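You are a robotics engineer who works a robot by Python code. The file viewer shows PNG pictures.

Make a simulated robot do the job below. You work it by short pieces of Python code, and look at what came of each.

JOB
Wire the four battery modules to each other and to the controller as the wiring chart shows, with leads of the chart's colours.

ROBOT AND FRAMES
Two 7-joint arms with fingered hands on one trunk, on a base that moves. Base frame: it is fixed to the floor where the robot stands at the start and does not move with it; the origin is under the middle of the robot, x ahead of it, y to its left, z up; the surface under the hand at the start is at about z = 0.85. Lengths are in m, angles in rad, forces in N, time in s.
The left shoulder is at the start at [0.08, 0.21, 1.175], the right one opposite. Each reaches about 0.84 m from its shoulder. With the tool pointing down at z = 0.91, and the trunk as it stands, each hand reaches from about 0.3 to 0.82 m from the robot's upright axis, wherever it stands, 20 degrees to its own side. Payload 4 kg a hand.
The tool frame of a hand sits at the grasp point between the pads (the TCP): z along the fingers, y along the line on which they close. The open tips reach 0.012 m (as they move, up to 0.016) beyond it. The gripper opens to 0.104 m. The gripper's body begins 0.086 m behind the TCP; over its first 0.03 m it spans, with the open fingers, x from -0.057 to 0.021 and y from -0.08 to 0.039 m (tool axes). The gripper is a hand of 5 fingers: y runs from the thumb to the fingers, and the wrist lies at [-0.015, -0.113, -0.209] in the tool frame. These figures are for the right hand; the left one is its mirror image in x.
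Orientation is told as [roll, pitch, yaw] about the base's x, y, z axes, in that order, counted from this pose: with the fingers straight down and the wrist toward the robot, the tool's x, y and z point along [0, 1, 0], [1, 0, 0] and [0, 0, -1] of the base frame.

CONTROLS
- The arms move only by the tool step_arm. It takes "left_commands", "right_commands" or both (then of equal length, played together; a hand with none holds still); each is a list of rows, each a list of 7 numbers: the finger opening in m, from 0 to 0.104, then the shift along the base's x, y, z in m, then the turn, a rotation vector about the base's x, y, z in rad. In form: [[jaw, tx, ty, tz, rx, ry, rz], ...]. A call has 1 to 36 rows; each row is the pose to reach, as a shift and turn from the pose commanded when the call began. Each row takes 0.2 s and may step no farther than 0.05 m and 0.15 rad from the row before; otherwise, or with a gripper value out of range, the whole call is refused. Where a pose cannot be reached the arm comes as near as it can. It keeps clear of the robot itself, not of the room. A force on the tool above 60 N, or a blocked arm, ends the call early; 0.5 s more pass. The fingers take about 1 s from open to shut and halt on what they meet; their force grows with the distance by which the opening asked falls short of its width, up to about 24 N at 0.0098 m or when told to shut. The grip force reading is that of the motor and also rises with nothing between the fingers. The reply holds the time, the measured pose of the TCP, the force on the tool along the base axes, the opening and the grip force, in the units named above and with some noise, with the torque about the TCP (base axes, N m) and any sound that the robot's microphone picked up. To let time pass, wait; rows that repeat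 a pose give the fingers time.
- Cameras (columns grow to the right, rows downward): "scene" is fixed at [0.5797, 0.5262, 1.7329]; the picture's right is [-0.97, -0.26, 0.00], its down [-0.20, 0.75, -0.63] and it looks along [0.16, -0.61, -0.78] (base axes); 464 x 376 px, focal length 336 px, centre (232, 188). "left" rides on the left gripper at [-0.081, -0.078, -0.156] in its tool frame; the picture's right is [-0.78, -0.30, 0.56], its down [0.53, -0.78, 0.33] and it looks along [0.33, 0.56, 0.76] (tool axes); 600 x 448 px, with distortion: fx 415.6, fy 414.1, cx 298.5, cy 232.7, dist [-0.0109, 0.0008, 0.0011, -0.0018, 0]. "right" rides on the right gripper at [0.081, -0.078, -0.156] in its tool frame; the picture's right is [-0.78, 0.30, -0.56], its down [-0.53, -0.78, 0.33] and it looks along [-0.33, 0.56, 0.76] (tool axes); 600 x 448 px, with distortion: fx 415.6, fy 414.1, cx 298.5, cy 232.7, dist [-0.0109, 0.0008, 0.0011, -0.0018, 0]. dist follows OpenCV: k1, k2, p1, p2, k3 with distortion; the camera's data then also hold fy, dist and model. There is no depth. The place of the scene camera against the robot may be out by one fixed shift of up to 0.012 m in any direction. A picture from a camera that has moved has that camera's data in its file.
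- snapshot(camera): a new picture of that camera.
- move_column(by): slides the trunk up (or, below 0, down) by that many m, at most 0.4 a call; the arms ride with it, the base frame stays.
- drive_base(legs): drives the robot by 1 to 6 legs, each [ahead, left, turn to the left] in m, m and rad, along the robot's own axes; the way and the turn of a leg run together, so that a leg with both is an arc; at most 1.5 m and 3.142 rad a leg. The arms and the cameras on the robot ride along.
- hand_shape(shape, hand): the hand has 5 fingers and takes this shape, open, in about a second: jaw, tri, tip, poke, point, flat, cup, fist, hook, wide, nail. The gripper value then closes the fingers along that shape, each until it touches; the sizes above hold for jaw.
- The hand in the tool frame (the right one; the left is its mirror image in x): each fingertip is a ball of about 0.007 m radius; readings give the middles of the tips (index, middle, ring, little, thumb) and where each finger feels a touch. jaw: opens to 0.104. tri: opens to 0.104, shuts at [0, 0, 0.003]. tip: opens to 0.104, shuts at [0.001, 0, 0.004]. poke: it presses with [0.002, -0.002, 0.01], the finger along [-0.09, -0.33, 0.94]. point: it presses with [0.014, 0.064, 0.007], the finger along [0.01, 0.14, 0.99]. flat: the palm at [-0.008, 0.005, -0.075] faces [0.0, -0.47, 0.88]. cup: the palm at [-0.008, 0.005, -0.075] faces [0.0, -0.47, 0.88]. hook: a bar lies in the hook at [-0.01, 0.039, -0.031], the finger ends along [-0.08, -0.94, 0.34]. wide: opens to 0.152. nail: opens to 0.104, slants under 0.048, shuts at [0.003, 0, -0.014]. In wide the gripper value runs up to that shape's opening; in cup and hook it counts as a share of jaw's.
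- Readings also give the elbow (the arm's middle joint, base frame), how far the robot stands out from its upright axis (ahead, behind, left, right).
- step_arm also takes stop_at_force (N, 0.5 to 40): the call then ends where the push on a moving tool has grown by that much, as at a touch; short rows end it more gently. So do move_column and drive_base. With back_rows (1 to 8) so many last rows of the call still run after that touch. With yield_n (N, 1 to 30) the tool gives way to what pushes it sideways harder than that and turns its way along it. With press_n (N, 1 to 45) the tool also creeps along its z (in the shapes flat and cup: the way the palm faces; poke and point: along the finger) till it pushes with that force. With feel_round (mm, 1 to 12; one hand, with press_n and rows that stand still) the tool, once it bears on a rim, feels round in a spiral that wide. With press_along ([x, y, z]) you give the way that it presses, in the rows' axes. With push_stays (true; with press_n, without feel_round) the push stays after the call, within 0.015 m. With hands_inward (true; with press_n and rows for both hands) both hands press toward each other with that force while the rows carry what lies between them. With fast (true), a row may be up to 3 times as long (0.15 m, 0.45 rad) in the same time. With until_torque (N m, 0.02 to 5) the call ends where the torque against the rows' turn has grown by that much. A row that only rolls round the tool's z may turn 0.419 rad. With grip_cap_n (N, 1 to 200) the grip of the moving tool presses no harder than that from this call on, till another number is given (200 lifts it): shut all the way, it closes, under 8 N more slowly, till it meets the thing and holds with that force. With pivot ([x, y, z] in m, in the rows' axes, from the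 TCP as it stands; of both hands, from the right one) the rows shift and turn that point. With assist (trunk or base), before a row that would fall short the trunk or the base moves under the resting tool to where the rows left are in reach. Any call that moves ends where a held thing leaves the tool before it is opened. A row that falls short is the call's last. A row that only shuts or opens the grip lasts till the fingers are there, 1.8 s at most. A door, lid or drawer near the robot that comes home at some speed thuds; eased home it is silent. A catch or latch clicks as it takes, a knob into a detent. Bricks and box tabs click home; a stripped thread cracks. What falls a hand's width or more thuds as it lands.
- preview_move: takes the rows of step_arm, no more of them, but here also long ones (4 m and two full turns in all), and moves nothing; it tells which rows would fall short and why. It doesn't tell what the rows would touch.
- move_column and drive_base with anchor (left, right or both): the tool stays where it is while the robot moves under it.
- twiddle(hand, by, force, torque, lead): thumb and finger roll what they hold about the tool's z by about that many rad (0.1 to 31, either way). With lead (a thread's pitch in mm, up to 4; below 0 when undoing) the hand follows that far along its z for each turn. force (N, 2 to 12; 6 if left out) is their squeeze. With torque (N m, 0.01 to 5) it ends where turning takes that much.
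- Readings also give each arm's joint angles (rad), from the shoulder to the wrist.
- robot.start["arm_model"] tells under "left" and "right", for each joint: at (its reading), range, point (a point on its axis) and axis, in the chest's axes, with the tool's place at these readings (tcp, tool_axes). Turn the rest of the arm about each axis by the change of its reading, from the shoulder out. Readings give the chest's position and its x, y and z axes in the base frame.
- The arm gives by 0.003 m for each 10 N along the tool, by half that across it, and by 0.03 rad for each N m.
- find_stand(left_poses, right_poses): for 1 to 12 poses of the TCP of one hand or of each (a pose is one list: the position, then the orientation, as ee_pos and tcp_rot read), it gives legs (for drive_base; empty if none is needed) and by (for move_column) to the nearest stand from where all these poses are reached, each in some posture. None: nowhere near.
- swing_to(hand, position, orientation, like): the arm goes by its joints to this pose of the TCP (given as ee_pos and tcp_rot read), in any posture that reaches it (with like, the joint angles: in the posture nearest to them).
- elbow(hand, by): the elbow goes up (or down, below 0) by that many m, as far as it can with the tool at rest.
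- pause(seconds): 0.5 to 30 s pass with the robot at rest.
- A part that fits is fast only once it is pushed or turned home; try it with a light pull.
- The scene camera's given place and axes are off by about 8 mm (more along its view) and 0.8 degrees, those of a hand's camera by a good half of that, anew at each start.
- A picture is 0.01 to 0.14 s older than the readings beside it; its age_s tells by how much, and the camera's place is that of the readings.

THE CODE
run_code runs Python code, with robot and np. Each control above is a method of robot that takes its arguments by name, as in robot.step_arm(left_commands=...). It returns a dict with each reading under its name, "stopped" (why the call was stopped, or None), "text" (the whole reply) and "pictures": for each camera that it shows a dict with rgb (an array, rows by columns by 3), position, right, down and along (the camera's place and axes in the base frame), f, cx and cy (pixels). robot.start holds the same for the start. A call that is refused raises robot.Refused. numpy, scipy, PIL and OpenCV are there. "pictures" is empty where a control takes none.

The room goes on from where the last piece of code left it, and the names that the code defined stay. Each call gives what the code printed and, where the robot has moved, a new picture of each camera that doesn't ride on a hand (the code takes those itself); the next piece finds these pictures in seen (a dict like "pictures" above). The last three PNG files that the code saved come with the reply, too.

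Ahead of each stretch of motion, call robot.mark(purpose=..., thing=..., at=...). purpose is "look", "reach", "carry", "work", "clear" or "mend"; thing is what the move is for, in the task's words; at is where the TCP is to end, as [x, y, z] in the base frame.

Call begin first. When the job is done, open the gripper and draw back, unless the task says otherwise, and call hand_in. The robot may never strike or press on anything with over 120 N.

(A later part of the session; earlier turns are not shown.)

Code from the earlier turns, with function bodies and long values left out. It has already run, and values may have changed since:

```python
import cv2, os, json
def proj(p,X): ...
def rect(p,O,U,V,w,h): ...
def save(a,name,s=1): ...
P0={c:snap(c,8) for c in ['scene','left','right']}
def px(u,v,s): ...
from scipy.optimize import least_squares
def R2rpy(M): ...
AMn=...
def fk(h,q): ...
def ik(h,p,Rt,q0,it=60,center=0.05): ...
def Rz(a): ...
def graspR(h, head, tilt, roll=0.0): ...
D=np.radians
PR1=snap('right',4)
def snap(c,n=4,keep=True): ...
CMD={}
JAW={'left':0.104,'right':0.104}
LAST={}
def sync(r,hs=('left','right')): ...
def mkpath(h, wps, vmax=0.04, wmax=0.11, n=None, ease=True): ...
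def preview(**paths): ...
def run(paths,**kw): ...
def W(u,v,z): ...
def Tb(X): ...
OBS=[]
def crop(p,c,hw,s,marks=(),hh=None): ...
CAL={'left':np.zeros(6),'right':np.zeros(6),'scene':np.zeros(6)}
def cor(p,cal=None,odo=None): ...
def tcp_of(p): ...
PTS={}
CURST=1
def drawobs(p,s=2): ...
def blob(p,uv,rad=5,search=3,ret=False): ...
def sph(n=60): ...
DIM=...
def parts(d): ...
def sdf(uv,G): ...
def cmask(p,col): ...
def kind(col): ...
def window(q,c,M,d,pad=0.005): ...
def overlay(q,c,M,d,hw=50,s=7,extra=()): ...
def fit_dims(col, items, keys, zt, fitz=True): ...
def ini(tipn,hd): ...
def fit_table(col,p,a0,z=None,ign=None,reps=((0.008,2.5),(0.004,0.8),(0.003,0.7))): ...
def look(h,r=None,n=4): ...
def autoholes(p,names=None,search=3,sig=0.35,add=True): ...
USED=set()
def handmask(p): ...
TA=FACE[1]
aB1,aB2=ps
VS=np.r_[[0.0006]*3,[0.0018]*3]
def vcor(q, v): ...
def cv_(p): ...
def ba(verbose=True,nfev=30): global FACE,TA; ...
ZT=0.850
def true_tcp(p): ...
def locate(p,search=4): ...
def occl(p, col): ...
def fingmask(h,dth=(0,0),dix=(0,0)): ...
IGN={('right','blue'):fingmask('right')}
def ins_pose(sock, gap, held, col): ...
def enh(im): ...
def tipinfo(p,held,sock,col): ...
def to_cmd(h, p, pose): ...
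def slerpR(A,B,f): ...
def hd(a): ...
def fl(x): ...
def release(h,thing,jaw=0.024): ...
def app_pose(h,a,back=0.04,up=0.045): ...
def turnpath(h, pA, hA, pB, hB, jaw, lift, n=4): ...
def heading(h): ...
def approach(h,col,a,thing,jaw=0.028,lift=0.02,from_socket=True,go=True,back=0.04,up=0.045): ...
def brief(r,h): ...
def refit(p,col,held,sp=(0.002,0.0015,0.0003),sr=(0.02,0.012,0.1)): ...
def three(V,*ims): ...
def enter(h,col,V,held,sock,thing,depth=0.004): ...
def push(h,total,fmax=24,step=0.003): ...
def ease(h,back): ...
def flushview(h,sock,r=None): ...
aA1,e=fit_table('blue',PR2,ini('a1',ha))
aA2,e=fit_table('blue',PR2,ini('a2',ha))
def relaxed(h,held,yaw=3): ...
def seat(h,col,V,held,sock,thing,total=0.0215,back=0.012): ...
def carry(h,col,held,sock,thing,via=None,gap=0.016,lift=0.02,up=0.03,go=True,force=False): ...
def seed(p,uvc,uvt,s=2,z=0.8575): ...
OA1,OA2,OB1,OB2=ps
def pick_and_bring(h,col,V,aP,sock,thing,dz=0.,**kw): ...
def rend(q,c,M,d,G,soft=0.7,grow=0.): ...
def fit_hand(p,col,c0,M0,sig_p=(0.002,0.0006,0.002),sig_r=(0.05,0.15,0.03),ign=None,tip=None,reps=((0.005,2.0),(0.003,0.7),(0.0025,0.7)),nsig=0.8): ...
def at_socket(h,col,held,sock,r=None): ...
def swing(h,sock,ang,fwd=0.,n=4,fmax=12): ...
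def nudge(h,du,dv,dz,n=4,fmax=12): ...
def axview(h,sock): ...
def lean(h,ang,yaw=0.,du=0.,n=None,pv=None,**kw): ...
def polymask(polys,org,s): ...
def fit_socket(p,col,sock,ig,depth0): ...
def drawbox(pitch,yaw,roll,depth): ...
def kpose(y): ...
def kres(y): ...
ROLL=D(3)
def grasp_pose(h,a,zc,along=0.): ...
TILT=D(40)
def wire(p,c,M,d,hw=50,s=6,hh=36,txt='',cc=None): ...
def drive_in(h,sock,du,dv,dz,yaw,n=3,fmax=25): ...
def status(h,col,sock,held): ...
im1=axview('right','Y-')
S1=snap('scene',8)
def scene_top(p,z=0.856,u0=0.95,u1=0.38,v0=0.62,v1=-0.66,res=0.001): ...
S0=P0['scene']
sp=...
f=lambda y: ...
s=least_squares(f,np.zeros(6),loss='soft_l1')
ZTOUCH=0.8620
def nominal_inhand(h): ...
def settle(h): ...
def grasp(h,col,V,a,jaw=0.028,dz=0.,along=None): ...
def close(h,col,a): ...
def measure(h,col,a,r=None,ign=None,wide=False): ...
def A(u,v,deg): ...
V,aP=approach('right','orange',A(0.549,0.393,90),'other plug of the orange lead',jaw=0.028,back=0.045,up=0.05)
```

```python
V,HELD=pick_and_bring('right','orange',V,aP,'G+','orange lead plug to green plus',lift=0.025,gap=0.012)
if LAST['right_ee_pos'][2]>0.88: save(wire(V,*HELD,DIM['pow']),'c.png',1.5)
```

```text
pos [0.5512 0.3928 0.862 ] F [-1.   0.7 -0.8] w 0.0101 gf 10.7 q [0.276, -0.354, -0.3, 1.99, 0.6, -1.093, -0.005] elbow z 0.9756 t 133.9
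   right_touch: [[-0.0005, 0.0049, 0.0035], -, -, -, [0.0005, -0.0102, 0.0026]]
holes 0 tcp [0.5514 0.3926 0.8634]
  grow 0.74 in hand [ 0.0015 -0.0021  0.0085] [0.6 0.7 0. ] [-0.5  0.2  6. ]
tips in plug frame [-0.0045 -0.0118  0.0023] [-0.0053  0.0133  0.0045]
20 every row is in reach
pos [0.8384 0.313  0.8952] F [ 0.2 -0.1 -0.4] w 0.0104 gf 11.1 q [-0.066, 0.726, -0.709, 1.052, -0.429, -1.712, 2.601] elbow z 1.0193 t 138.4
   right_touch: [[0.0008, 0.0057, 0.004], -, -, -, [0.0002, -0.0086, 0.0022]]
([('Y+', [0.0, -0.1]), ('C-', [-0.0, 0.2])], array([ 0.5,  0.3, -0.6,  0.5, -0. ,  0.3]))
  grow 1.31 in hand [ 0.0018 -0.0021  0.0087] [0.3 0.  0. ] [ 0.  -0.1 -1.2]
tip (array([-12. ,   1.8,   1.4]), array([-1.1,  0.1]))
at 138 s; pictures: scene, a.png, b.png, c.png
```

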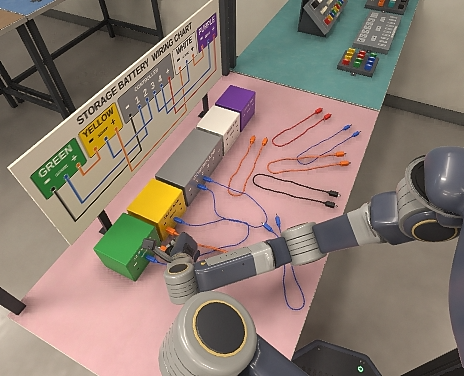

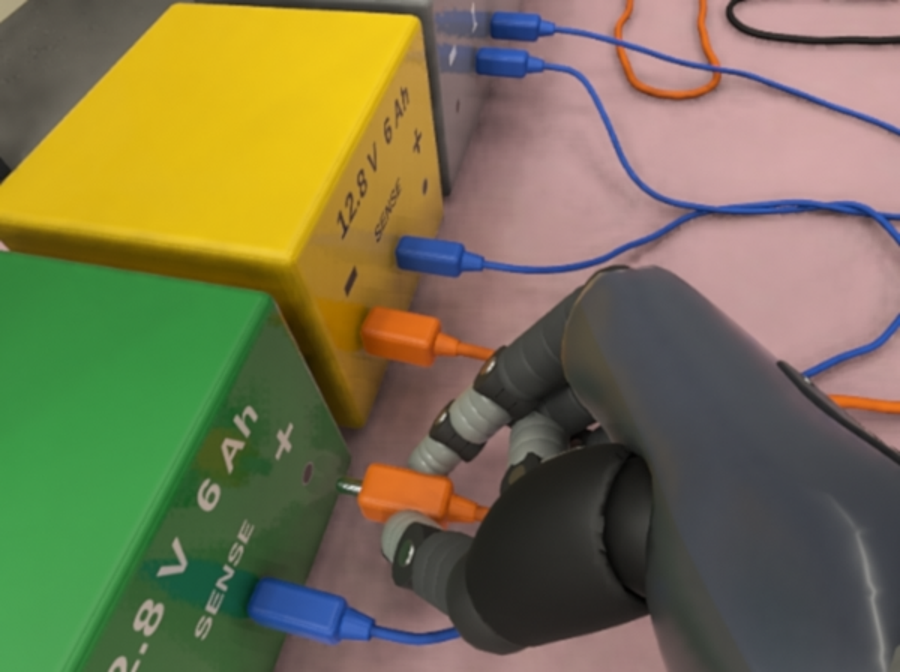

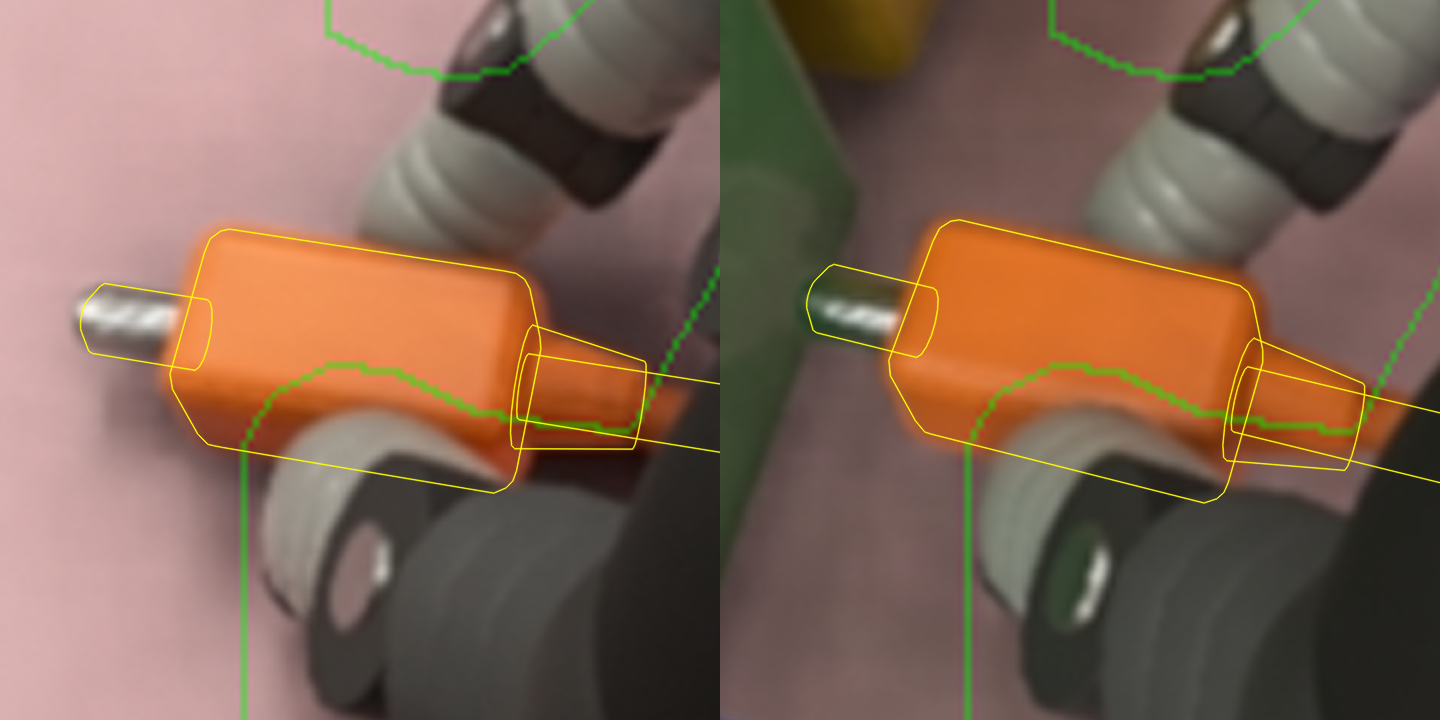

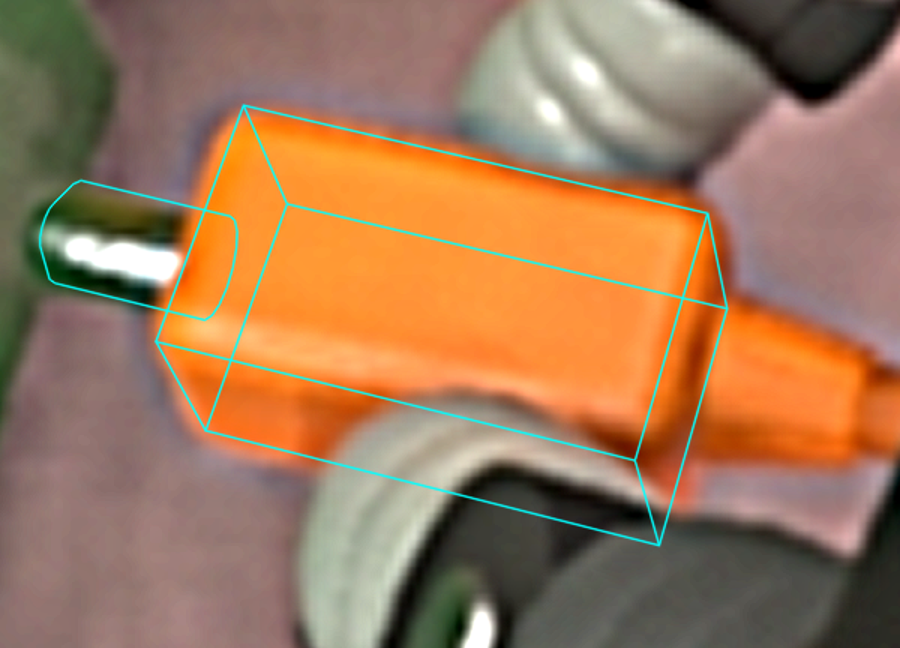

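```python
def hole_resid(V,sock):
    q=cv_(V); uv=proj(q,PTS[sock]); p2={'rgb':np.repeat(V['rgb'][...,1:2],3,2)}
    b=blob(p2,uv,search=4,ret=True); return b[0],np.round(b[0]-uv,1),round(b[1],2),b[2]
def relocate(V,sock):
    c,res_,pk,ar=hole_resid(V,sock); print('target hole',res_,pk,ar)
    if pk>0.08 and np.abs(res_).max()<4:
        ob=[o for o in OBS if o[0] is V and o[1]!=sock]+[(V,sock,c,0.4)]
        X=np.array([PTS[o[1]] for o in ob]); uv=np.array([o[2] for o in ob]); q=cor(V); sg=np.array([o[3] for o in ob])[:,None]
        s=least_squares(lambda v:np.r_[((proj(vcor(q,v),X)-uv)/sg).ravel(),v/VS],np.zeros(6),loss='soft_l1',f_scale=2,x_scale=VS); V['v']=s.x
        print('view offset',np.round(s.x/VS,1),'left',np.round(proj(cv_(V),PTS[sock])-c,1))
relocate(V,'G+'); print(tipinfo(V,HELD,'G+','orange'))
im0=crop(V,(245,322),60,6,marks=[proj(cv_(V),PTS['G+'])],hh=30)
E,H2,im1,F,ti,slip=enter('right','orange',V,HELD,'G+','push orange plug into green plus',depth=0.003)
save(im0,'b.png'); save(axview('right','G+'),'a.png')
```

```text
target hole [-0.9  1.4] 0.29 41
view offset [ 0.3 -1.  -1.3  0.8 -0.   0.6] left [ 0.2 -0.3]
(array([-12. ,   1.1,   1. ]), array([-1.,  0.]))
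pos [0.8522 0.311  0.8939] F [-2.6 -0.3 -0.2] w 0.0113 gf 21.9 q [-0.063, 0.75, -0.7, 1.004, -0.419, -1.662, 2.585] elbow z 1.0211 t 140.0
   right_touch: [[0.0012, 0.0055, 0.004], -, -, -, [-0.0001, -0.009, 0.0025]]
  grow 1.3 in hand [ 0.0014 -0.0022  0.0083] [-0.6  0.1  0. ] [ 0.1 -0.   0.7]
tip (array([ 2. , -0.6, -0.7]), array([0.7, 0.1]))
tips [0.0004, 0.0086, 0.0044] [0.0, -0.0151, 0.002] torque [-0.0078 -0.0118  0.    ]
at 140 s; pictures: scene, b.png, a.png
```

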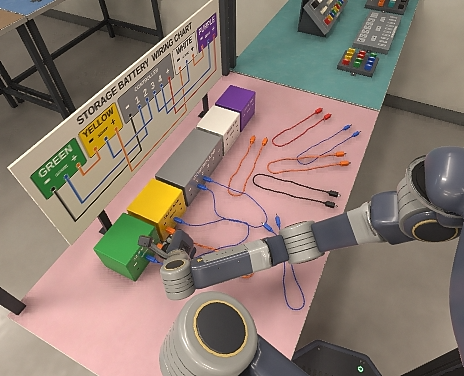

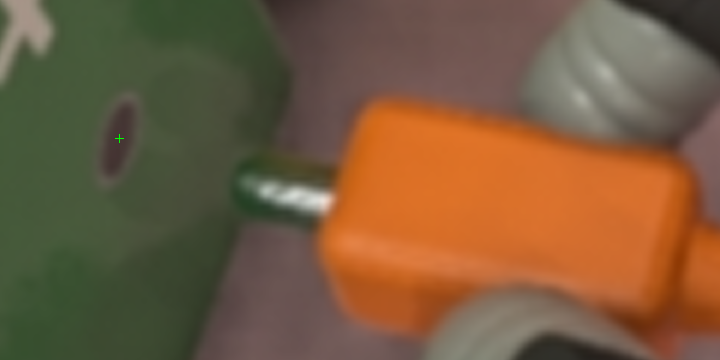

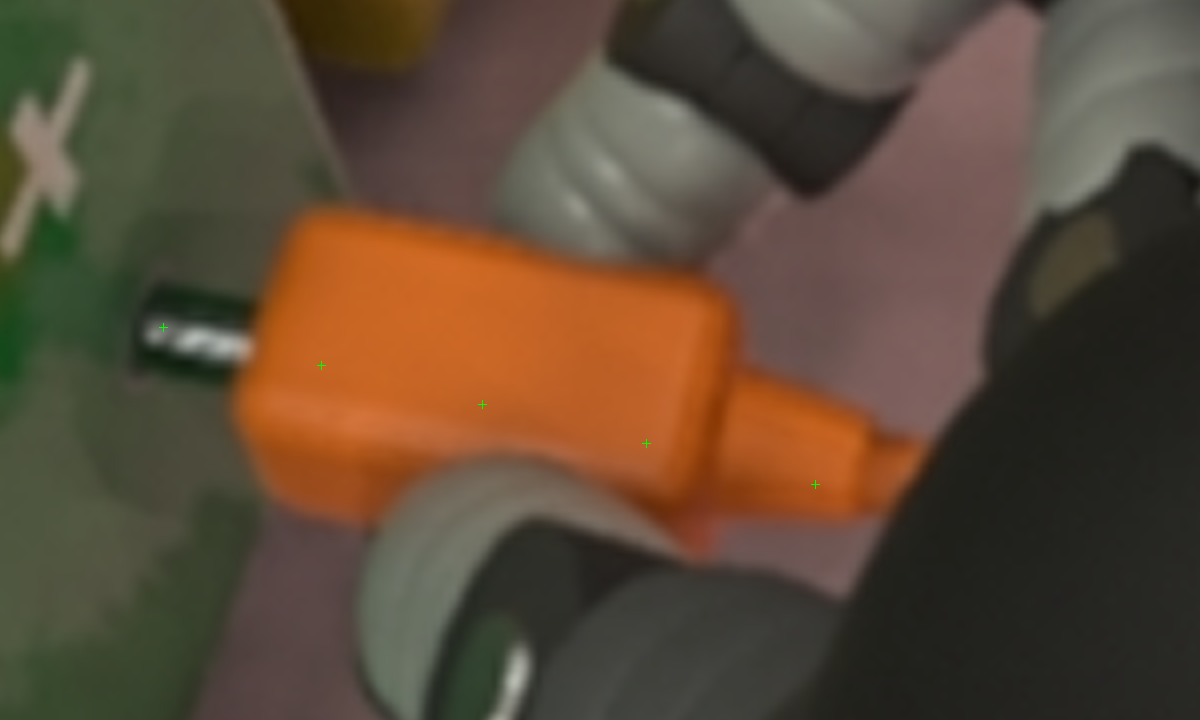

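```python
r=drive_in('right','G+',0.006,0.0008,0,D(-3))
H2,im=status('right','orange','G+',H2); save(im,'a.png')
```

```text
pos [0.8563 0.3111 0.8957] F [-8.2 -0.8  2.4] w 0.0092 gf 24.1 q [-0.099, 0.791, -0.679, 0.929, -0.408, -1.676, 2.623] elbow z 1.0281 t 140.9
   right_touch: [[0.0015, 0.0058, 0.0042], -, -, -, [-0.0011, -0.0086, 0.0016]]
  grow 1.13 in hand [ 0.0008 -0.0019  0.0073] [-1.  -0.3  0.4] [-0.9  0.   1.8]
tip (array([ 4.8, -0.6,  1.5]), array([-0.3, -0.1]))
tips [0.0015, 0.0108, 0.0048] [-0.0014, -0.0136, 0.0018] torque [-0.002   0.0098 -0.03  ]
at 141 s; pictures: scene, a.png
```

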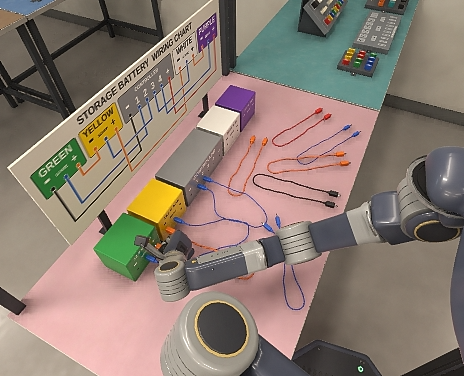

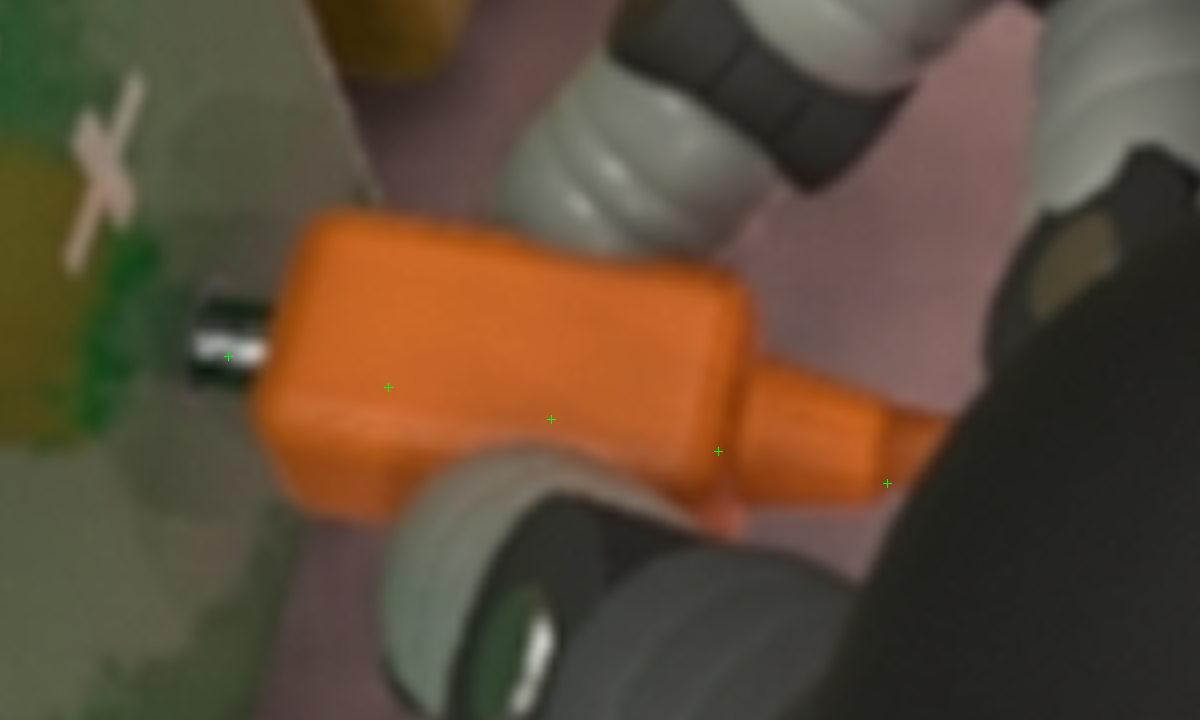

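```python
r=drive_in('right','G+',0.006,0.001,-0.0007,D(-3))
save(axview('right','G+'),'a.png')
```

```text
pos [0.8613 0.313  0.8937] F [-9.8 -1.1  1.3] w 0.0092 gf 24.3 q [-0.143, 0.838, -0.653, 0.833, -0.398, -1.682, 2.681] elbow z 1.0372 t 141.9
   right_touch: [[0.0, 0.0051, 0.0042], -, -, -, [-0.0005, -0.0095, 0.0013]]
   heard: snap
tips [0.0015, 0.0108, 0.0048] [-0.0016, -0.0123, 0.0021] torque [-0.002   0.0098  0.01  ]
at 142 s; pictures: scene, a.png
```

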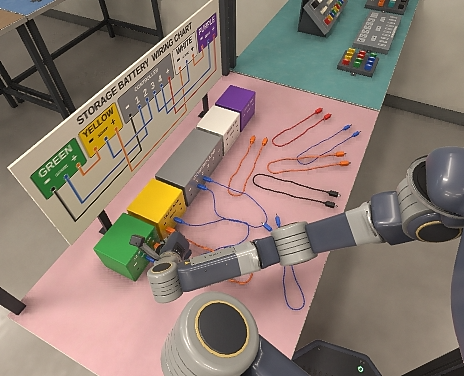

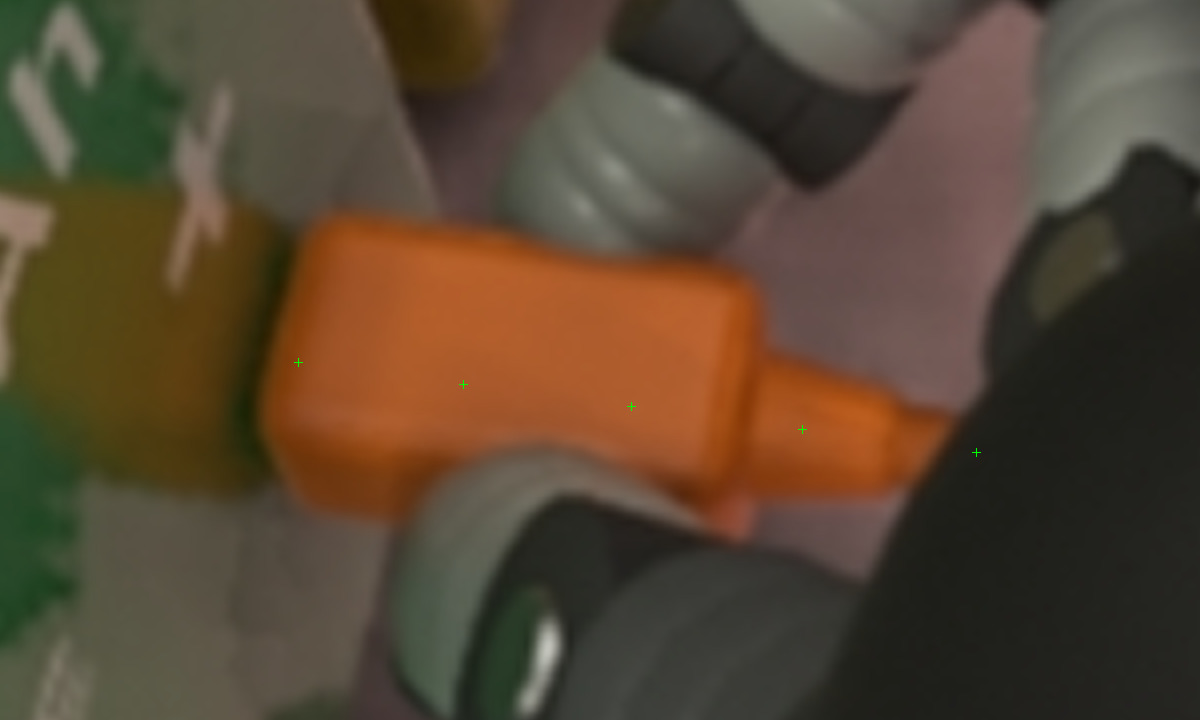

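```python
def home_and_pull(h,more=0.0025,back=0.0095):
    p0,Ra=CMD[h]; nn=W(1,0,0)
    r=run({h:[(p0+nn*s,Ra,0) for s in (more,more-0.5*back,more-0.85*back,more-back)]}); brief(r,h); return r
r=home_and_pull('right'); USED.add('G+')
save(axview('right','G+'),'b.png')
k1=seed(PR1,(35,678),(3,713)); k2=seed(PR1,(104,726),(75,761))
K1,e1=fit_table('black',PR1,k1); K2,e2=fit_table('black',PR1,k2)
for a in (K1,K2):
    a[2]=(a[2]-TA)%(2*np.pi)+TA; print(Tb(np.r_[a[:2],0]),np.degrees(a[2]-TA))
def test_pick(h,a,lift=0.03):
    p0,Ra=CMD[h]; pa_,Rg,pg=app_pose(h,a,0.045,0.05); pA=p0+W(-0.022,0,0.035)
    path=mkpath(h,[(pA,Ra,0.025)]+turnpath(h,pA,heading(h),pa_,a[2],0.028,lift)+[(pa_,Rg,0.028),(pg,Rg,0.028)],vmax=0.035)
    print(len(path),preview(**{h:path}))
test_pick('right',K1); test_pick('right',K2)
```

```text
pos [0.8595 0.3134 0.8946] F [ 1.3 -0.3  1.6] w 0.0092 gf 24.3 q [-0.138, 0.822, -0.656, 0.864, -0.408, -1.691, 2.679] elbow z 1.0322 t 143.2
   right_touch: [[0.0014, 0.0061, 0.0038], -, -, -, [0.0008, -0.0094, 0.0017]]
tips [0.0018, 0.0093, 0.0038] [0.0007, -0.0141, 0.0016] torque [-0.0158  0.0274  0.03  ]
[ 0.4774 -0.0662  0.    ] 185.62865303845962
[ 0.4794 -0.1127  0.    ] 186.66392151717633
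36 right hand would fall short: row 32, 33, 34, 35, 36 (row 32: joint 6 at its end (1 is at the shoulder); short by 0.005 m and 2.042 rad; another posture of the arm reaches the last pose; with assist the robot looks for a place from which the rows are in reach)
right fingertips at the last pose, as now bent (base frame): [[0.455, -0.149, 0.86], [0.501, -0.163, 0.901], [0.518, -0.167, 0.897], [0.531, -0.169, 0.893], [0.454, -0.172, 0.862]]
36 right hand would fall short: row 31 (row 31: joint 1, 3 at its end (1 is at the shoulder); short by 0.013 m and 4.538 rad; another posture of the arm reaches the last pose; with assist the robot looks for a place from which the rows are in reach)
right fingertips at the last pose, as now bent (base frame): [[0.447, -0.195, 0.86], [0.494, -0.208, 0.901], [0.511, -0.212, 0.897], [0.523, -0.214, 0.893], [0.447, -0.218, 0.862]]
at 143 s; pictures: scene, b.png
```

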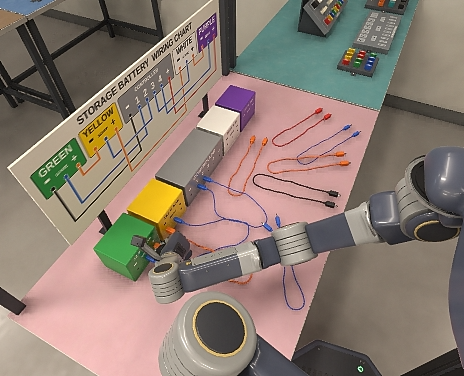

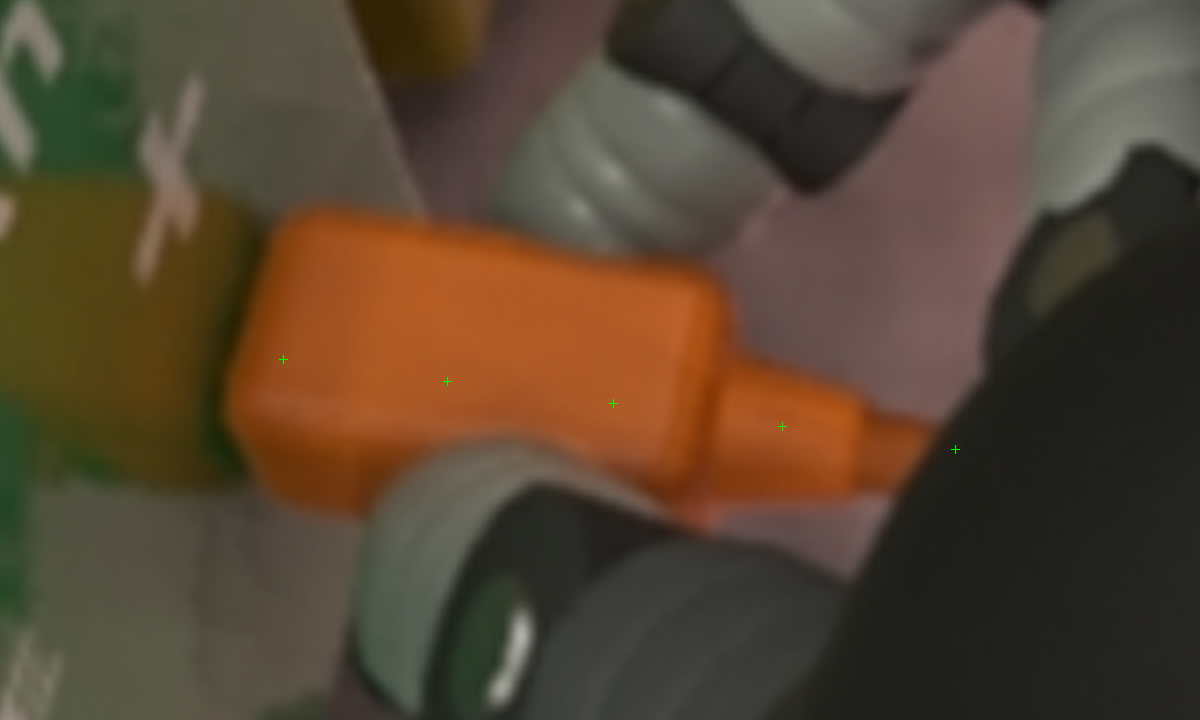

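```python
def chest(): return np.array(LAST['chest position']),np.array(LAST['chest axes']).T
def fkw(h,q):
    c,Rc=chest(); x,Rr,pts,_=fk(h,q); return c+Rc@x,Rc@Rr,c+pts@Rc.T
print(fkw('right',LAST['right_joint angles'])[0],LAST['right_ee_pos'])
def postures(h,p,Rt,n=25,seed=0):
    c,Rc=chest(); rng=np.random.default_rng(seed); m=AMn[h]; out=[]
    for i in range(n):
        q,e,mg,pts=ik(h,Rc.T@(p-c),Rc.T@Rt,rng.uniform(m['rg'][:,0],m['rg'][:,1])*0.8,50,center=0.02)
        if e<0.002 and not any(np.abs(q-o[1]).max()<0.3 for o in out): out.append((mg,q,Tb(c+Rc@pts[3])))
    return sorted(out,key=lambda o:-o[0])
for tl in (30,35,40):
    TILT=D(tl)
    for a in (K1,K2):
        pg,Rg=grasp_pose('right',a,0.86,-0.004)
        print(tl,[(round(o[0],2),np.round(o[1],2).tolist(),np.round(o[2],2).tolist()) for o in postures('right',pg,Rg,16)[:3]])
TILT=D(40)
```

```text
[0.9038 0.1379 0.8971] [0.9047, 0.1358, 0.8946]
30 [(np.float64(0.26), [0.44, 1.3, 1.98, 1.09, 1.24, 1.75, 0.28], [0.6, 0.11, 1.18]), (np.float64(0.23), [1.56, 1.27, -1.92, 1.09, -1.28, 1.78, 1.37], [0.34, -0.11, 1.17]), (np.float64(0.15), [0.45, 1.34, 2.03, 1.09, -1.97, -1.72, -2.85], [0.6, 0.1, 1.19])]
30 [(np.float64(0.21), [0.59, 1.28, 1.91, 0.88, 1.22, 1.8, 0.31], [0.58, 0.07, 1.17]), (np.float64(0.18), [0.6, 1.3, 1.95, 0.88, -1.96, -1.78, -2.83], [0.58, 0.07, 1.18]), (np.float64(0.15), [1.51, 1.25, -1.86, 0.88, -1.35, 1.86, 1.21], [0.35, -0.11, 1.16])]
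35 [(np.float64(0.24), [0.46, 1.29, 2.0, 1.01, -1.97, -1.77, -2.75], [0.6, 0.1, 1.18]), (np.float64(0.22), [0.45, 1.28, 1.97, 1.01, 1.2, 1.79, 0.38], [0.59, 0.11, 1.17]), (np.float64(0.19), [1.49, 1.26, -1.94, 1.01, -1.26, 1.82, 1.4], [0.36, -0.11, 1.17])]
35 [(np.float64(0.17), [0.61, 1.25, 1.91, 0.8, -1.96, -1.83, -2.73], [0.58, 0.06, 1.16]), (np.float64(0.17), [0.61, 1.25, 1.89, 0.8, 1.2, 1.84, 0.41], [0.58, 0.07, 1.16]), (np.float64(0.1), [1.44, 1.24, -1.87, 0.8, -1.35, 1.91, 1.23], [0.37, -0.1, 1.16])]
40 [(np.float64(0.18), [0.47, 1.25, 1.97, 0.92, -1.98, -1.83, -2.66], [0.59, 0.1, 1.16]), (np.float64(0.18), [0.47, 1.25, 1.97, 0.92, 1.16, 1.83, 0.48], [0.59, 0.1, 1.16]), (np.float64(0.13), [1.42, 1.24, -1.95, 0.92, -1.25, 1.87, 1.42], [0.38, -0.1, 1.16])]
40 [(np.float64(0.12), [0.63, 1.21, 1.87, 0.7, 1.18, 1.89, 0.51], [0.57, 0.06, 1.15]), (np.float64(0.12), [0.63, 1.21, 1.87, 0.7, -1.96, -1.89, -2.63], [0.57, 0.06, 1.15]), (np.float64(0.05), [1.37, 1.21, -1.87, 0.7, -1.37, 1.96, 1.24], [0.39, -0.1, 1.15])]
at 143 s; pictures: none, as the robot has not moved
```

```python
def margin(h,st,p,Rt,q0):
    u0,v0,hd_,zc=st; Rb=Rz(TA+D(hd_)); c=W(u0,v0,zc)+Rb@np.array([0.003,0,0])
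    q,e,mg,pts=ik(h,Rb.T@(p-c),Rb.T@Rt,q0,50,center=0.01); return round(float(mg if e<0.002 else -e*10),2),q
print(Tb(np.r_[LAST['robot x, y, heading'][:2],0]),np.degrees(LAST['robot x, y, heading'][2]-TA))
qK=[1.42,1.24,-1.95,0.92,1.9,-1.87,-1.72]; qG=LAST['right_joint angles']
HN=(nominal_inhand('right')@np.array([0.004,0,-0.005]),nominal_inhand('right'))
for st in [(0.2,0.368,8.7,1.25),(0.2,0.368,8.7,1.20),(0.2,0.368,8.7,1.32),(0.2,0.368,8.7,1.38),(0.2,0.368,-5,1.25),(0.2,0.368,-5,1.32),(0.2,0.28,5,1.25),(0.2,0.2,5,1.25),(0.22,0.368,8.7,1.25)]:
    o=[margin('right',st,*grasp_pose('right',a,0.86,-0.004),qK)[0] for a in (K1,K2)]
    for s_ in ('C-','G-'):
        p_,R_=ins_pose(s_,-0.018,HN,'black'); o.append(margin('right',st,p_,Rz(D(-6))@R_,qG)[0])
    print(st,o)
```

```text
[0.2007 0.3685 0.    ] 8.692074600549578
(0.2, 0.368, 8.7, 1.25) [0.14, 0.06, 0.61, 0.25]
(0.2, 0.368, 8.7, 1.2) [0.11, 0.03, 0.5, 0.36]
(0.2, 0.368, 8.7, 1.32) [0.17, 0.11, 0.62, -2.11]
(0.2, 0.368, 8.7, 1.38) [0.22, -1.95, 0.46, -2.88]
(0.2, 0.368, -5, 1.25) [0.1, 0.02, 0.66, -1.39]
(0.2, 0.368, -5, 1.32) [0.14, -0.25, 0.52, -4.46]
(0.2, 0.28, 5, 1.25) [0.25, 0.18, 0.52, -2.5]
(0.2, 0.2, 5, 1.25) [0.35, 0.29, 0.47, -5.19]
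(0.22, 0.368, 8.7, 1.25) [0.16, 0.09, 0.58, 0.29]
at 143 s; pictures: none, as the robot has not moved
```

```python
def black_path(a,tA=28,tG=38,lift=0.03,bulge=0.,back=0.04,up=0.05,jaw=0.028,full=True):
    global TILT
    h='right'; p0,Ra=CMD[h]; TILT=D(tG); pa_,Rg,pg=app_pose(h,a,back,up); pA=p0+W(-0.022,0,0.035); h0=heading(h)
    wps=[(pA,Ra,JAW[h])]
    for f in (0.25,0.5,0.75):
        wps.append((pA*(1-f)+pa_*f+np.array([0,0,lift*np.sin(np.pi*f)])+W(1,-0.5,0)*bulge*np.sin(np.pi*f),graspR(h,h0*(1-f)+a[2]*f,D(40+(tA-40)*min(1,2*f))),jaw))
    wps.append((pa_,graspR(h,a[2],D(tA),ROLL),jaw))
    if full: wps.append((grasp_pose(h,a,0.8595,-0.004)[0],Rg,jaw))
    return mkpath(h,wps,vmax=0.035,wmax=0.12)
for a,nm in ((K1,'K1'),(K2,'K2')):
  for kw in (dict(),dict(tA=20),dict(tA=20,bulge=0.08),dict(tA=15,lift=0.08)):
    pa=black_path(a,**kw); print(nm,kw,len(pa),preview(right=pa).split('\n')[0][:230])
```

```text
K1 {} 33 right hand would fall short: row 29, 30, 31, 32, 33 (row 29: joint 6, 7 at its end (1 is at the shoulder); short by 0.002 m and 0.733 rad; another posture of the arm reaches the last pose; with assist the robot looks for a place f
K1 {'tA': 20} 34 right hand would fall short: row 29, 30, 31, 32, 33, 34 (row 29: joint 7 at its end (1 is at the shoulder); short by 0.003 m and 0.593 rad; another posture of the arm reaches the last pose; with assist the robot looks for a place 
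K1 {'tA': 20, 'bulge': 0.08} 34 right hand would fall short: row 29, 30, 31, 32, 33, 34 (row 29: joint 6, 7 at its end (1 is at the shoulder); short by 0.003 m and 0.628 rad; another posture of the arm reaches the last pose; with assist the robot looks for a pla
K1 {'tA': 15, 'lift': 0.08} 35 right hand would fall short: row 29, 30, 31, 32, 33, 34, 35 (row 29: joint 6 at its end (1 is at the shoulder); short by 0.007 m and 2.147 rad; another posture of the arm reaches the last pose; with assist the robot looks for a pl
K2 {} 33 right hand would fall short: row 29, 30, 31, 32, 33 (row 29: joint 6, 7 at its end (1 is at the shoulder); short by 0.002 m and 0.716 rad; another posture of the arm reaches the last pose; with assist the robot looks for a place f
K2 {'tA': 20} 34 right hand would fall short: row 29, 30, 31, 32, 33, 34 (row 29: joint 7 at its end (1 is at the shoulder); short by 0.003 m and 0.576 rad; another posture of the arm reaches the last pose; with assist the robot looks for a place 
K2 {'tA': 20, 'bulge': 0.08} 34 right hand would fall short: row 29, 30, 31, 32, 33, 34 (row 29: joint 6, 7 at its end (1 is at the shoulder); short by 0.003 m and 0.611 rad; another posture of the arm reaches the last pose; with assist the robot looks for a pla
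K2 {'tA': 15, 'lift': 0.08} 35 right hand would fall short: row 29, 30, 31, 32, 33, 34, 35 (row 29: joint 6, 7 at its end (1 is at the shoulder); short by 0.002 m and 0.489 rad; another posture of the arm reaches the last pose; with assist the robot looks for a
at 143 s; pictures: scene
```

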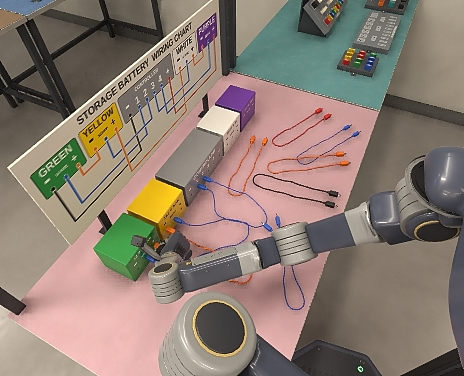

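```python
TILT=D(38)
def ikw(h,p,Rt,q0,center=0.01,it=60):
    c,Rc=chest(); return ik(h,Rc.T@(p-c),Rc.T@Rt,q0,it,center=center)
def swing_check(h,qa,qb,n=12):
    for f in np.linspace(0,1,n+1):
        x,Rr,pts=fkw(h,np.array(qa)*(1-f)+np.array(qb)*f)
        low=min((x+Rr@np.array(k)*np.array([1,1,1]))[2] for k in ([0,0.02,0.012],[0,-0.02,0.012],[-0.05*(1 if h=='right' else -1),0.02,-0.04]))
        print(round(f,2),np.round(Tb(x),3),'low',round(low,3),'wrist',np.round(Tb(pts[5]),2),'elbow',np.round(Tb(pts[3]),2))
p0,Ra=CMD['right']; pA=p0+W(-0.035,-0.01,0.05)
qa=ikw('right',pA,Ra,LAST['right_joint angles'],0.0)[0]
pa_,Rg,pg=app_pose('right',K1,0.04,0.055); Rap=graspR('right',K1[2],D(30),ROLL)
qb,e,mg,_=ikw('right',pa_,Rap,qK); print(qb,e,mg)
swing_check('right',qa,qb)
```

```text
[ 1.472   1.3853 -1.8841  1.0832  2.0003 -1.832  -1.7055] 5.855376866676818e-16 0.17510480261908046
0.0 [0.824 0.301 0.943] low 0.933 wrist [0.69 0.42 1.1 ] elbow [0.51 0.2  1.02]
0.08 [0.822 0.285 0.924] low 0.912 wrist [0.72 0.39 1.11] elbow [0.52 0.18 1.03]
0.17 [0.812 0.262 0.908] low 0.896 wrist [0.74 0.36 1.11] elbow [0.53 0.15 1.05]
0.25 [0.794 0.233 0.899] low 0.885 wrist [0.75 0.32 1.12] elbow [0.54 0.12 1.06]
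0.33 [0.77  0.198 0.894] low 0.878 wrist [0.77 0.27 1.12] elbow [0.54 0.09 1.07]
0.42 [0.743 0.159 0.894] low 0.875 wrist [0.78 0.23 1.12] elbow [0.53 0.05 1.09]
0.5 [0.714 0.118 0.897] low 0.876 wrist [0.78 0.18 1.12] elbow [0.52 0.02 1.1 ]
0.58 [0.683 0.076 0.902] low 0.879 wrist [0.78 0.12 1.12] elbow [ 0.51 -0.01  1.12]
0.67 [0.651 0.037 0.907] low 0.884 wrist [0.77 0.07 1.11] elbow [ 0.49 -0.04  1.13]
0.75 [0.618 0.002 0.911] low 0.889 wrist [0.75 0.01 1.11] elbow [ 0.46 -0.07  1.15]
0.83 [ 0.584 -0.027  0.913] low 0.894 wrist [ 0.73 -0.05  1.1 ] elbow [ 0.43 -0.09  1.17]
0.92 [ 0.551 -0.048  0.915] low 0.899 wrist [ 0.69 -0.1   1.1 ] elbow [ 0.4  -0.1   1.18]
1.0 [ 0.52  -0.062  0.917] low 0.906 wrist [ 0.65 -0.15  1.1 ] elbow [ 0.37 -0.12  1.2 ]
at 143 s; pictures: none, as the robot has not moved
```

```python
def swing_approach(h,col,a,thing,qlike,mid,head_mid,tA=30,back=0.04,up=0.055,jaw=0.028):
    p0,Ra=CMD[h]; sg=1 if h=='right' else -1
    pa_,Rg,pg=app_pose(h,a,back,up); Rap=graspR(h,a[2],D(tA),ROLL*sg)
    robot.mark(purpose="reach",thing=thing,at=fl(pg))
    path=mkpath(h,[(p0+W(-0.022,0,0.035),Ra,JAW[h]),(mid,graspR(h,TA+D(head_mid),D(35)),jaw)],vmax=0.035)
    t=preview(**{h:path}); assert 'every row' in t,t
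    r=run({h:path})
    qb,e,mg,_=ikw(h,pa_,Rap,qlike); qa=np.array(r[h+'_joint angles'])
    lows=[fkw(h,qa*(1-f)+qb*f)[0][2] for f in np.linspace(0,1,15)]; print('like',qb,mg,'lowest tcp',min(lows))
    assert min(lows)>0.905
    r=robot.swing_to(hand=h,position=fl(pa_),orientation=fl(R2rpy(Rap)),like=fl(qb)); sync(r,()); CMD[h]=(pa_,Rap); brief(r,h)
    if r['stopped'] or np.linalg.norm(pa_-r[h+'_ee_pos'])>0.005: sync(r,(h,))
    return measure(h,col,a,r)
release('right','orange lead plug in green plus',0.025)
V,aP=swing_approach('right','black',K1,'plug of the black lead',qK,W(0.775,0.25,0.985),25)
```

```text
like [ 1.4686  1.3825 -1.8825  1.0857  1.9995 -1.8297 -1.699 ] 0.17741796059848647 lowest tcp 0.8765172708865464
Traceback (most recent call last):
  File "code74", line 16, in <module>
    V,aP=swing_approach('right','black',K1,'plug of the black lead',qK,W(0.775,0.25,0.985),25)
         ~~~~~~~~~~~~~~^^^^^^^^^^^^^^^^^^^^^^^^^^^^^^^^^^^^^^^^^^^^^^^^^^^^^^^^^^^^^^^^^^^^^^^
  File "code74", line 11, in swing_approach
    assert min(lows)>0.905
           ^^^^^^^^^^^^^^^
AssertionError
at 147 s; pictures: scene
```

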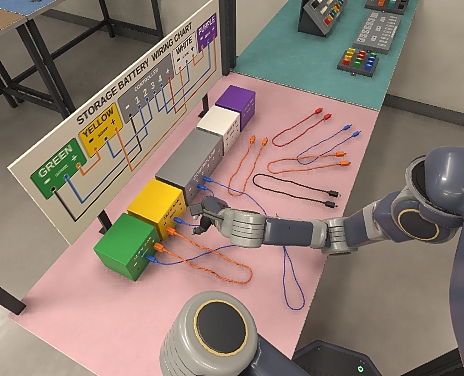

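```python
qa=np.array(LAST['right_joint angles']); print(qa)
for up,tA in ((0.055,30),(0.085,25),(0.11,22),(0.13,20)):
    pa_,Rg,pg=app_pose('right',K1,0.045,up); Rap=graspR('right',K1[2],D(tA),ROLL)
    qb,e,mg,_=ikw('right',pa_,Rap,qK); zs=[Tb(fkw('right',qa*(1-f)+qb*f)[0]) for f in np.linspace(0,1,15)]
    print(up,tA,qb,round(mg,2),min(zs,key=lambda z:z[2]))
```

```text
[ 0.445  0.48  -0.878  1.838 -0.375 -1.691  1.813]
0.055 30 [ 1.4527  1.378  -1.8738  1.0677  1.9974 -1.8352 -1.6984] 0.17 [0.6598 0.1242 0.8755]
0.085 25 [ 1.5293  1.4561 -1.8437  1.1862  2.0492 -1.8102 -1.6992] 0.2 [0.6694 0.1189 0.897 ]
0.11 22 [ 1.5755  1.5123 -1.8102  1.2532  2.0894 -1.8086 -1.6976] 0.2 [0.6748 0.1141 0.9127]
0.13 20 [ 1.6063  1.5526 -1.7782  1.2936  2.1199 -1.8157 -1.6948] 0.19 [0.6992 0.1427 0.9238]
at 147 s; pictures: none, as the robot has not moved
```

```python
def swing2(h,col,a,qlike,tA=22,back=0.045,up=0.11,zmin=0.908):
    sg=1 if h=='right' else -1; pa_,Rg,pg=app_pose(h,a,back,up); Rap=graspR(h,a[2],D(tA),ROLL*sg)
    qb,e,mg,_=ikw(h,pa_,Rap,qlike); qa=np.array(LAST[h+'_joint angles'])
    lows=[fkw(h,qa*(1-f)+qb*f)[0][2] for f in np.linspace(0,1,15)]; print('like',qb,mg,'lowest tcp',min(lows))
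    assert min(lows)>zmin
    r=robot.swing_to(hand=h,position=fl(pa_),orientation=fl(R2rpy(Rap)),like=fl(qb)); sync(r,()); CMD[h]=(pa_,Rap); brief(r,h)
    if r['stopped'] or np.linalg.norm(pa_-r[h+'_ee_pos'])>0.005: sync(r,(h,))
    return measure(h,col,a,r)
V,aP=swing2('right','black',K1,qK)
```

```text
like [ 1.5755  1.5123 -1.8102  1.2532  2.0894 -1.8086 -1.6976] 0.1985064764285589 lowest tcp 0.912690427134113
pos [ 0.5259 -0.0612  0.9726] F [0.  0.3 0.1] w 0.0261 gf 0.0 q [1.564, 1.593, -1.913, 1.269, 2.192, -1.744, -1.735] elbow z 1.2635 t 151.6
holes 0 None
plug [ 0.4759 -0.0646] 186.17254352815308 moved [-1.1  1.9  0.5] err 0.371
at 152 s; pictures: scene, a.png
```

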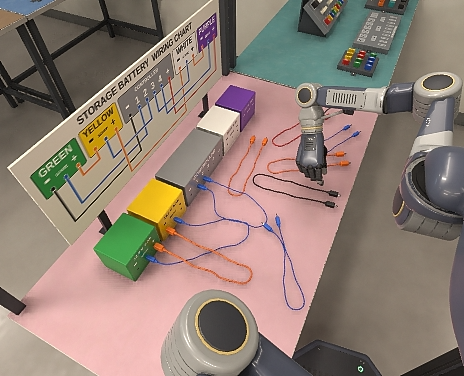

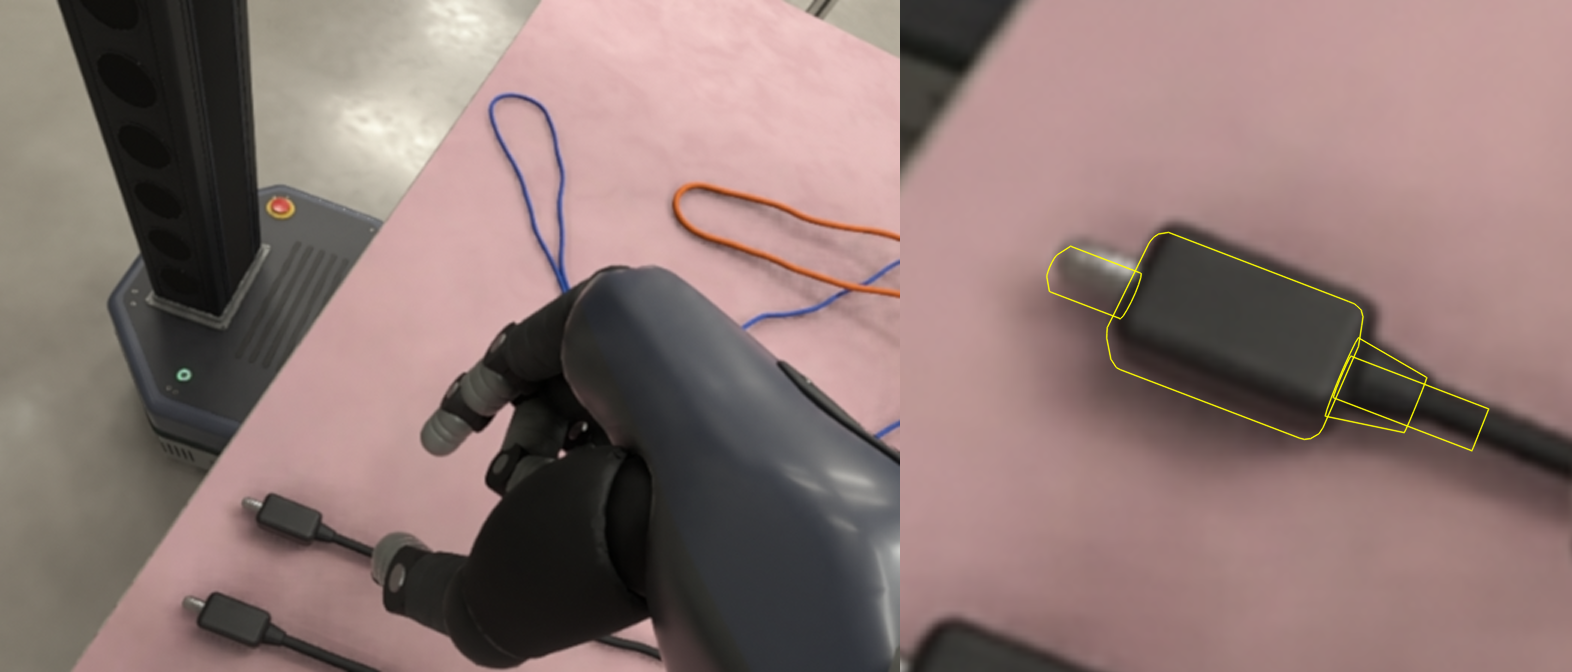

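```python
cc=proj(cv_(V),np.r_[aP[:2],0.857]).astype(int); print(V['rgb'][cc[1]-20:cc[1]+26:2,cc[0]].tolist())
_cm=cmask
def cmask(p,col):
    if col!='black': return _cm(p,col)
    a=p['rgb'].astype(float); bg=cv2.GaussianBlur(cv2.dilate(a[...,0],np.ones((41,41),np.uint8)),(0,0),8)
    return np.clip((0.60-a[...,0]/bg)/0.24,0,1)
aP,e=fit_table('black',V,aP); K2n,e2=fit_table('black',V,K2); print(Tb(np.r_[aP[:2],0]),np.degrees(aP[2]-TA),e,Tb(np.r_[K2n[:2],0]),np.degrees(K2n[2]-TA),e2)
save(np.hstack([overlay(cv_(V),np.r_[a[:2],0.857],Rz(a[2]),DIM['pow'],40,8) for a in (aP,K2n)]),'a.png')
pg,Rg=grasp_pose('right',aP,0.8595,-0.004); print(preview(right=mkpath('right',[(pg-hd(aP[2])*0.004+np.array([0,0,0.016]),Rg,0.028),(pg,Rg,0.028)],vmax=0.022)))
```

```text
[[166, 134, 132], [162, 130, 129], [139, 114, 113], [70, 61, 59], [68, 65, 63], [64, 62, 59], [64, 62, 60], [62, 61, 58], [62, 62, 59], [62, 62, 59], [63, 62, 59], [66, 64, 61], [58, 56, 54], [42, 39, 37], [39, 32, 31], [51, 41, 39], [64, 51, 49], [77, 61, 60], [87, 69, 67], [100, 79, 78], [114, 89, 88], [130, 101, 100], [143, 112, 110]]
[ 0.476  -0.0642  0.    ] 185.74480458589437 0.23102418756721435 [ 0.4778 -0.1103  0.    ] 185.29031292834225 0.17781021916171283
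every row is in reach
right fingertips at the last pose, as now bent (base frame): [[0.46, -0.137, 0.858], [0.496, -0.164, 0.894], [0.513, -0.169, 0.891], [0.526, -0.172, 0.889], [0.456, -0.18, 0.861]]
at 152 s; pictures: scene, a.png
```

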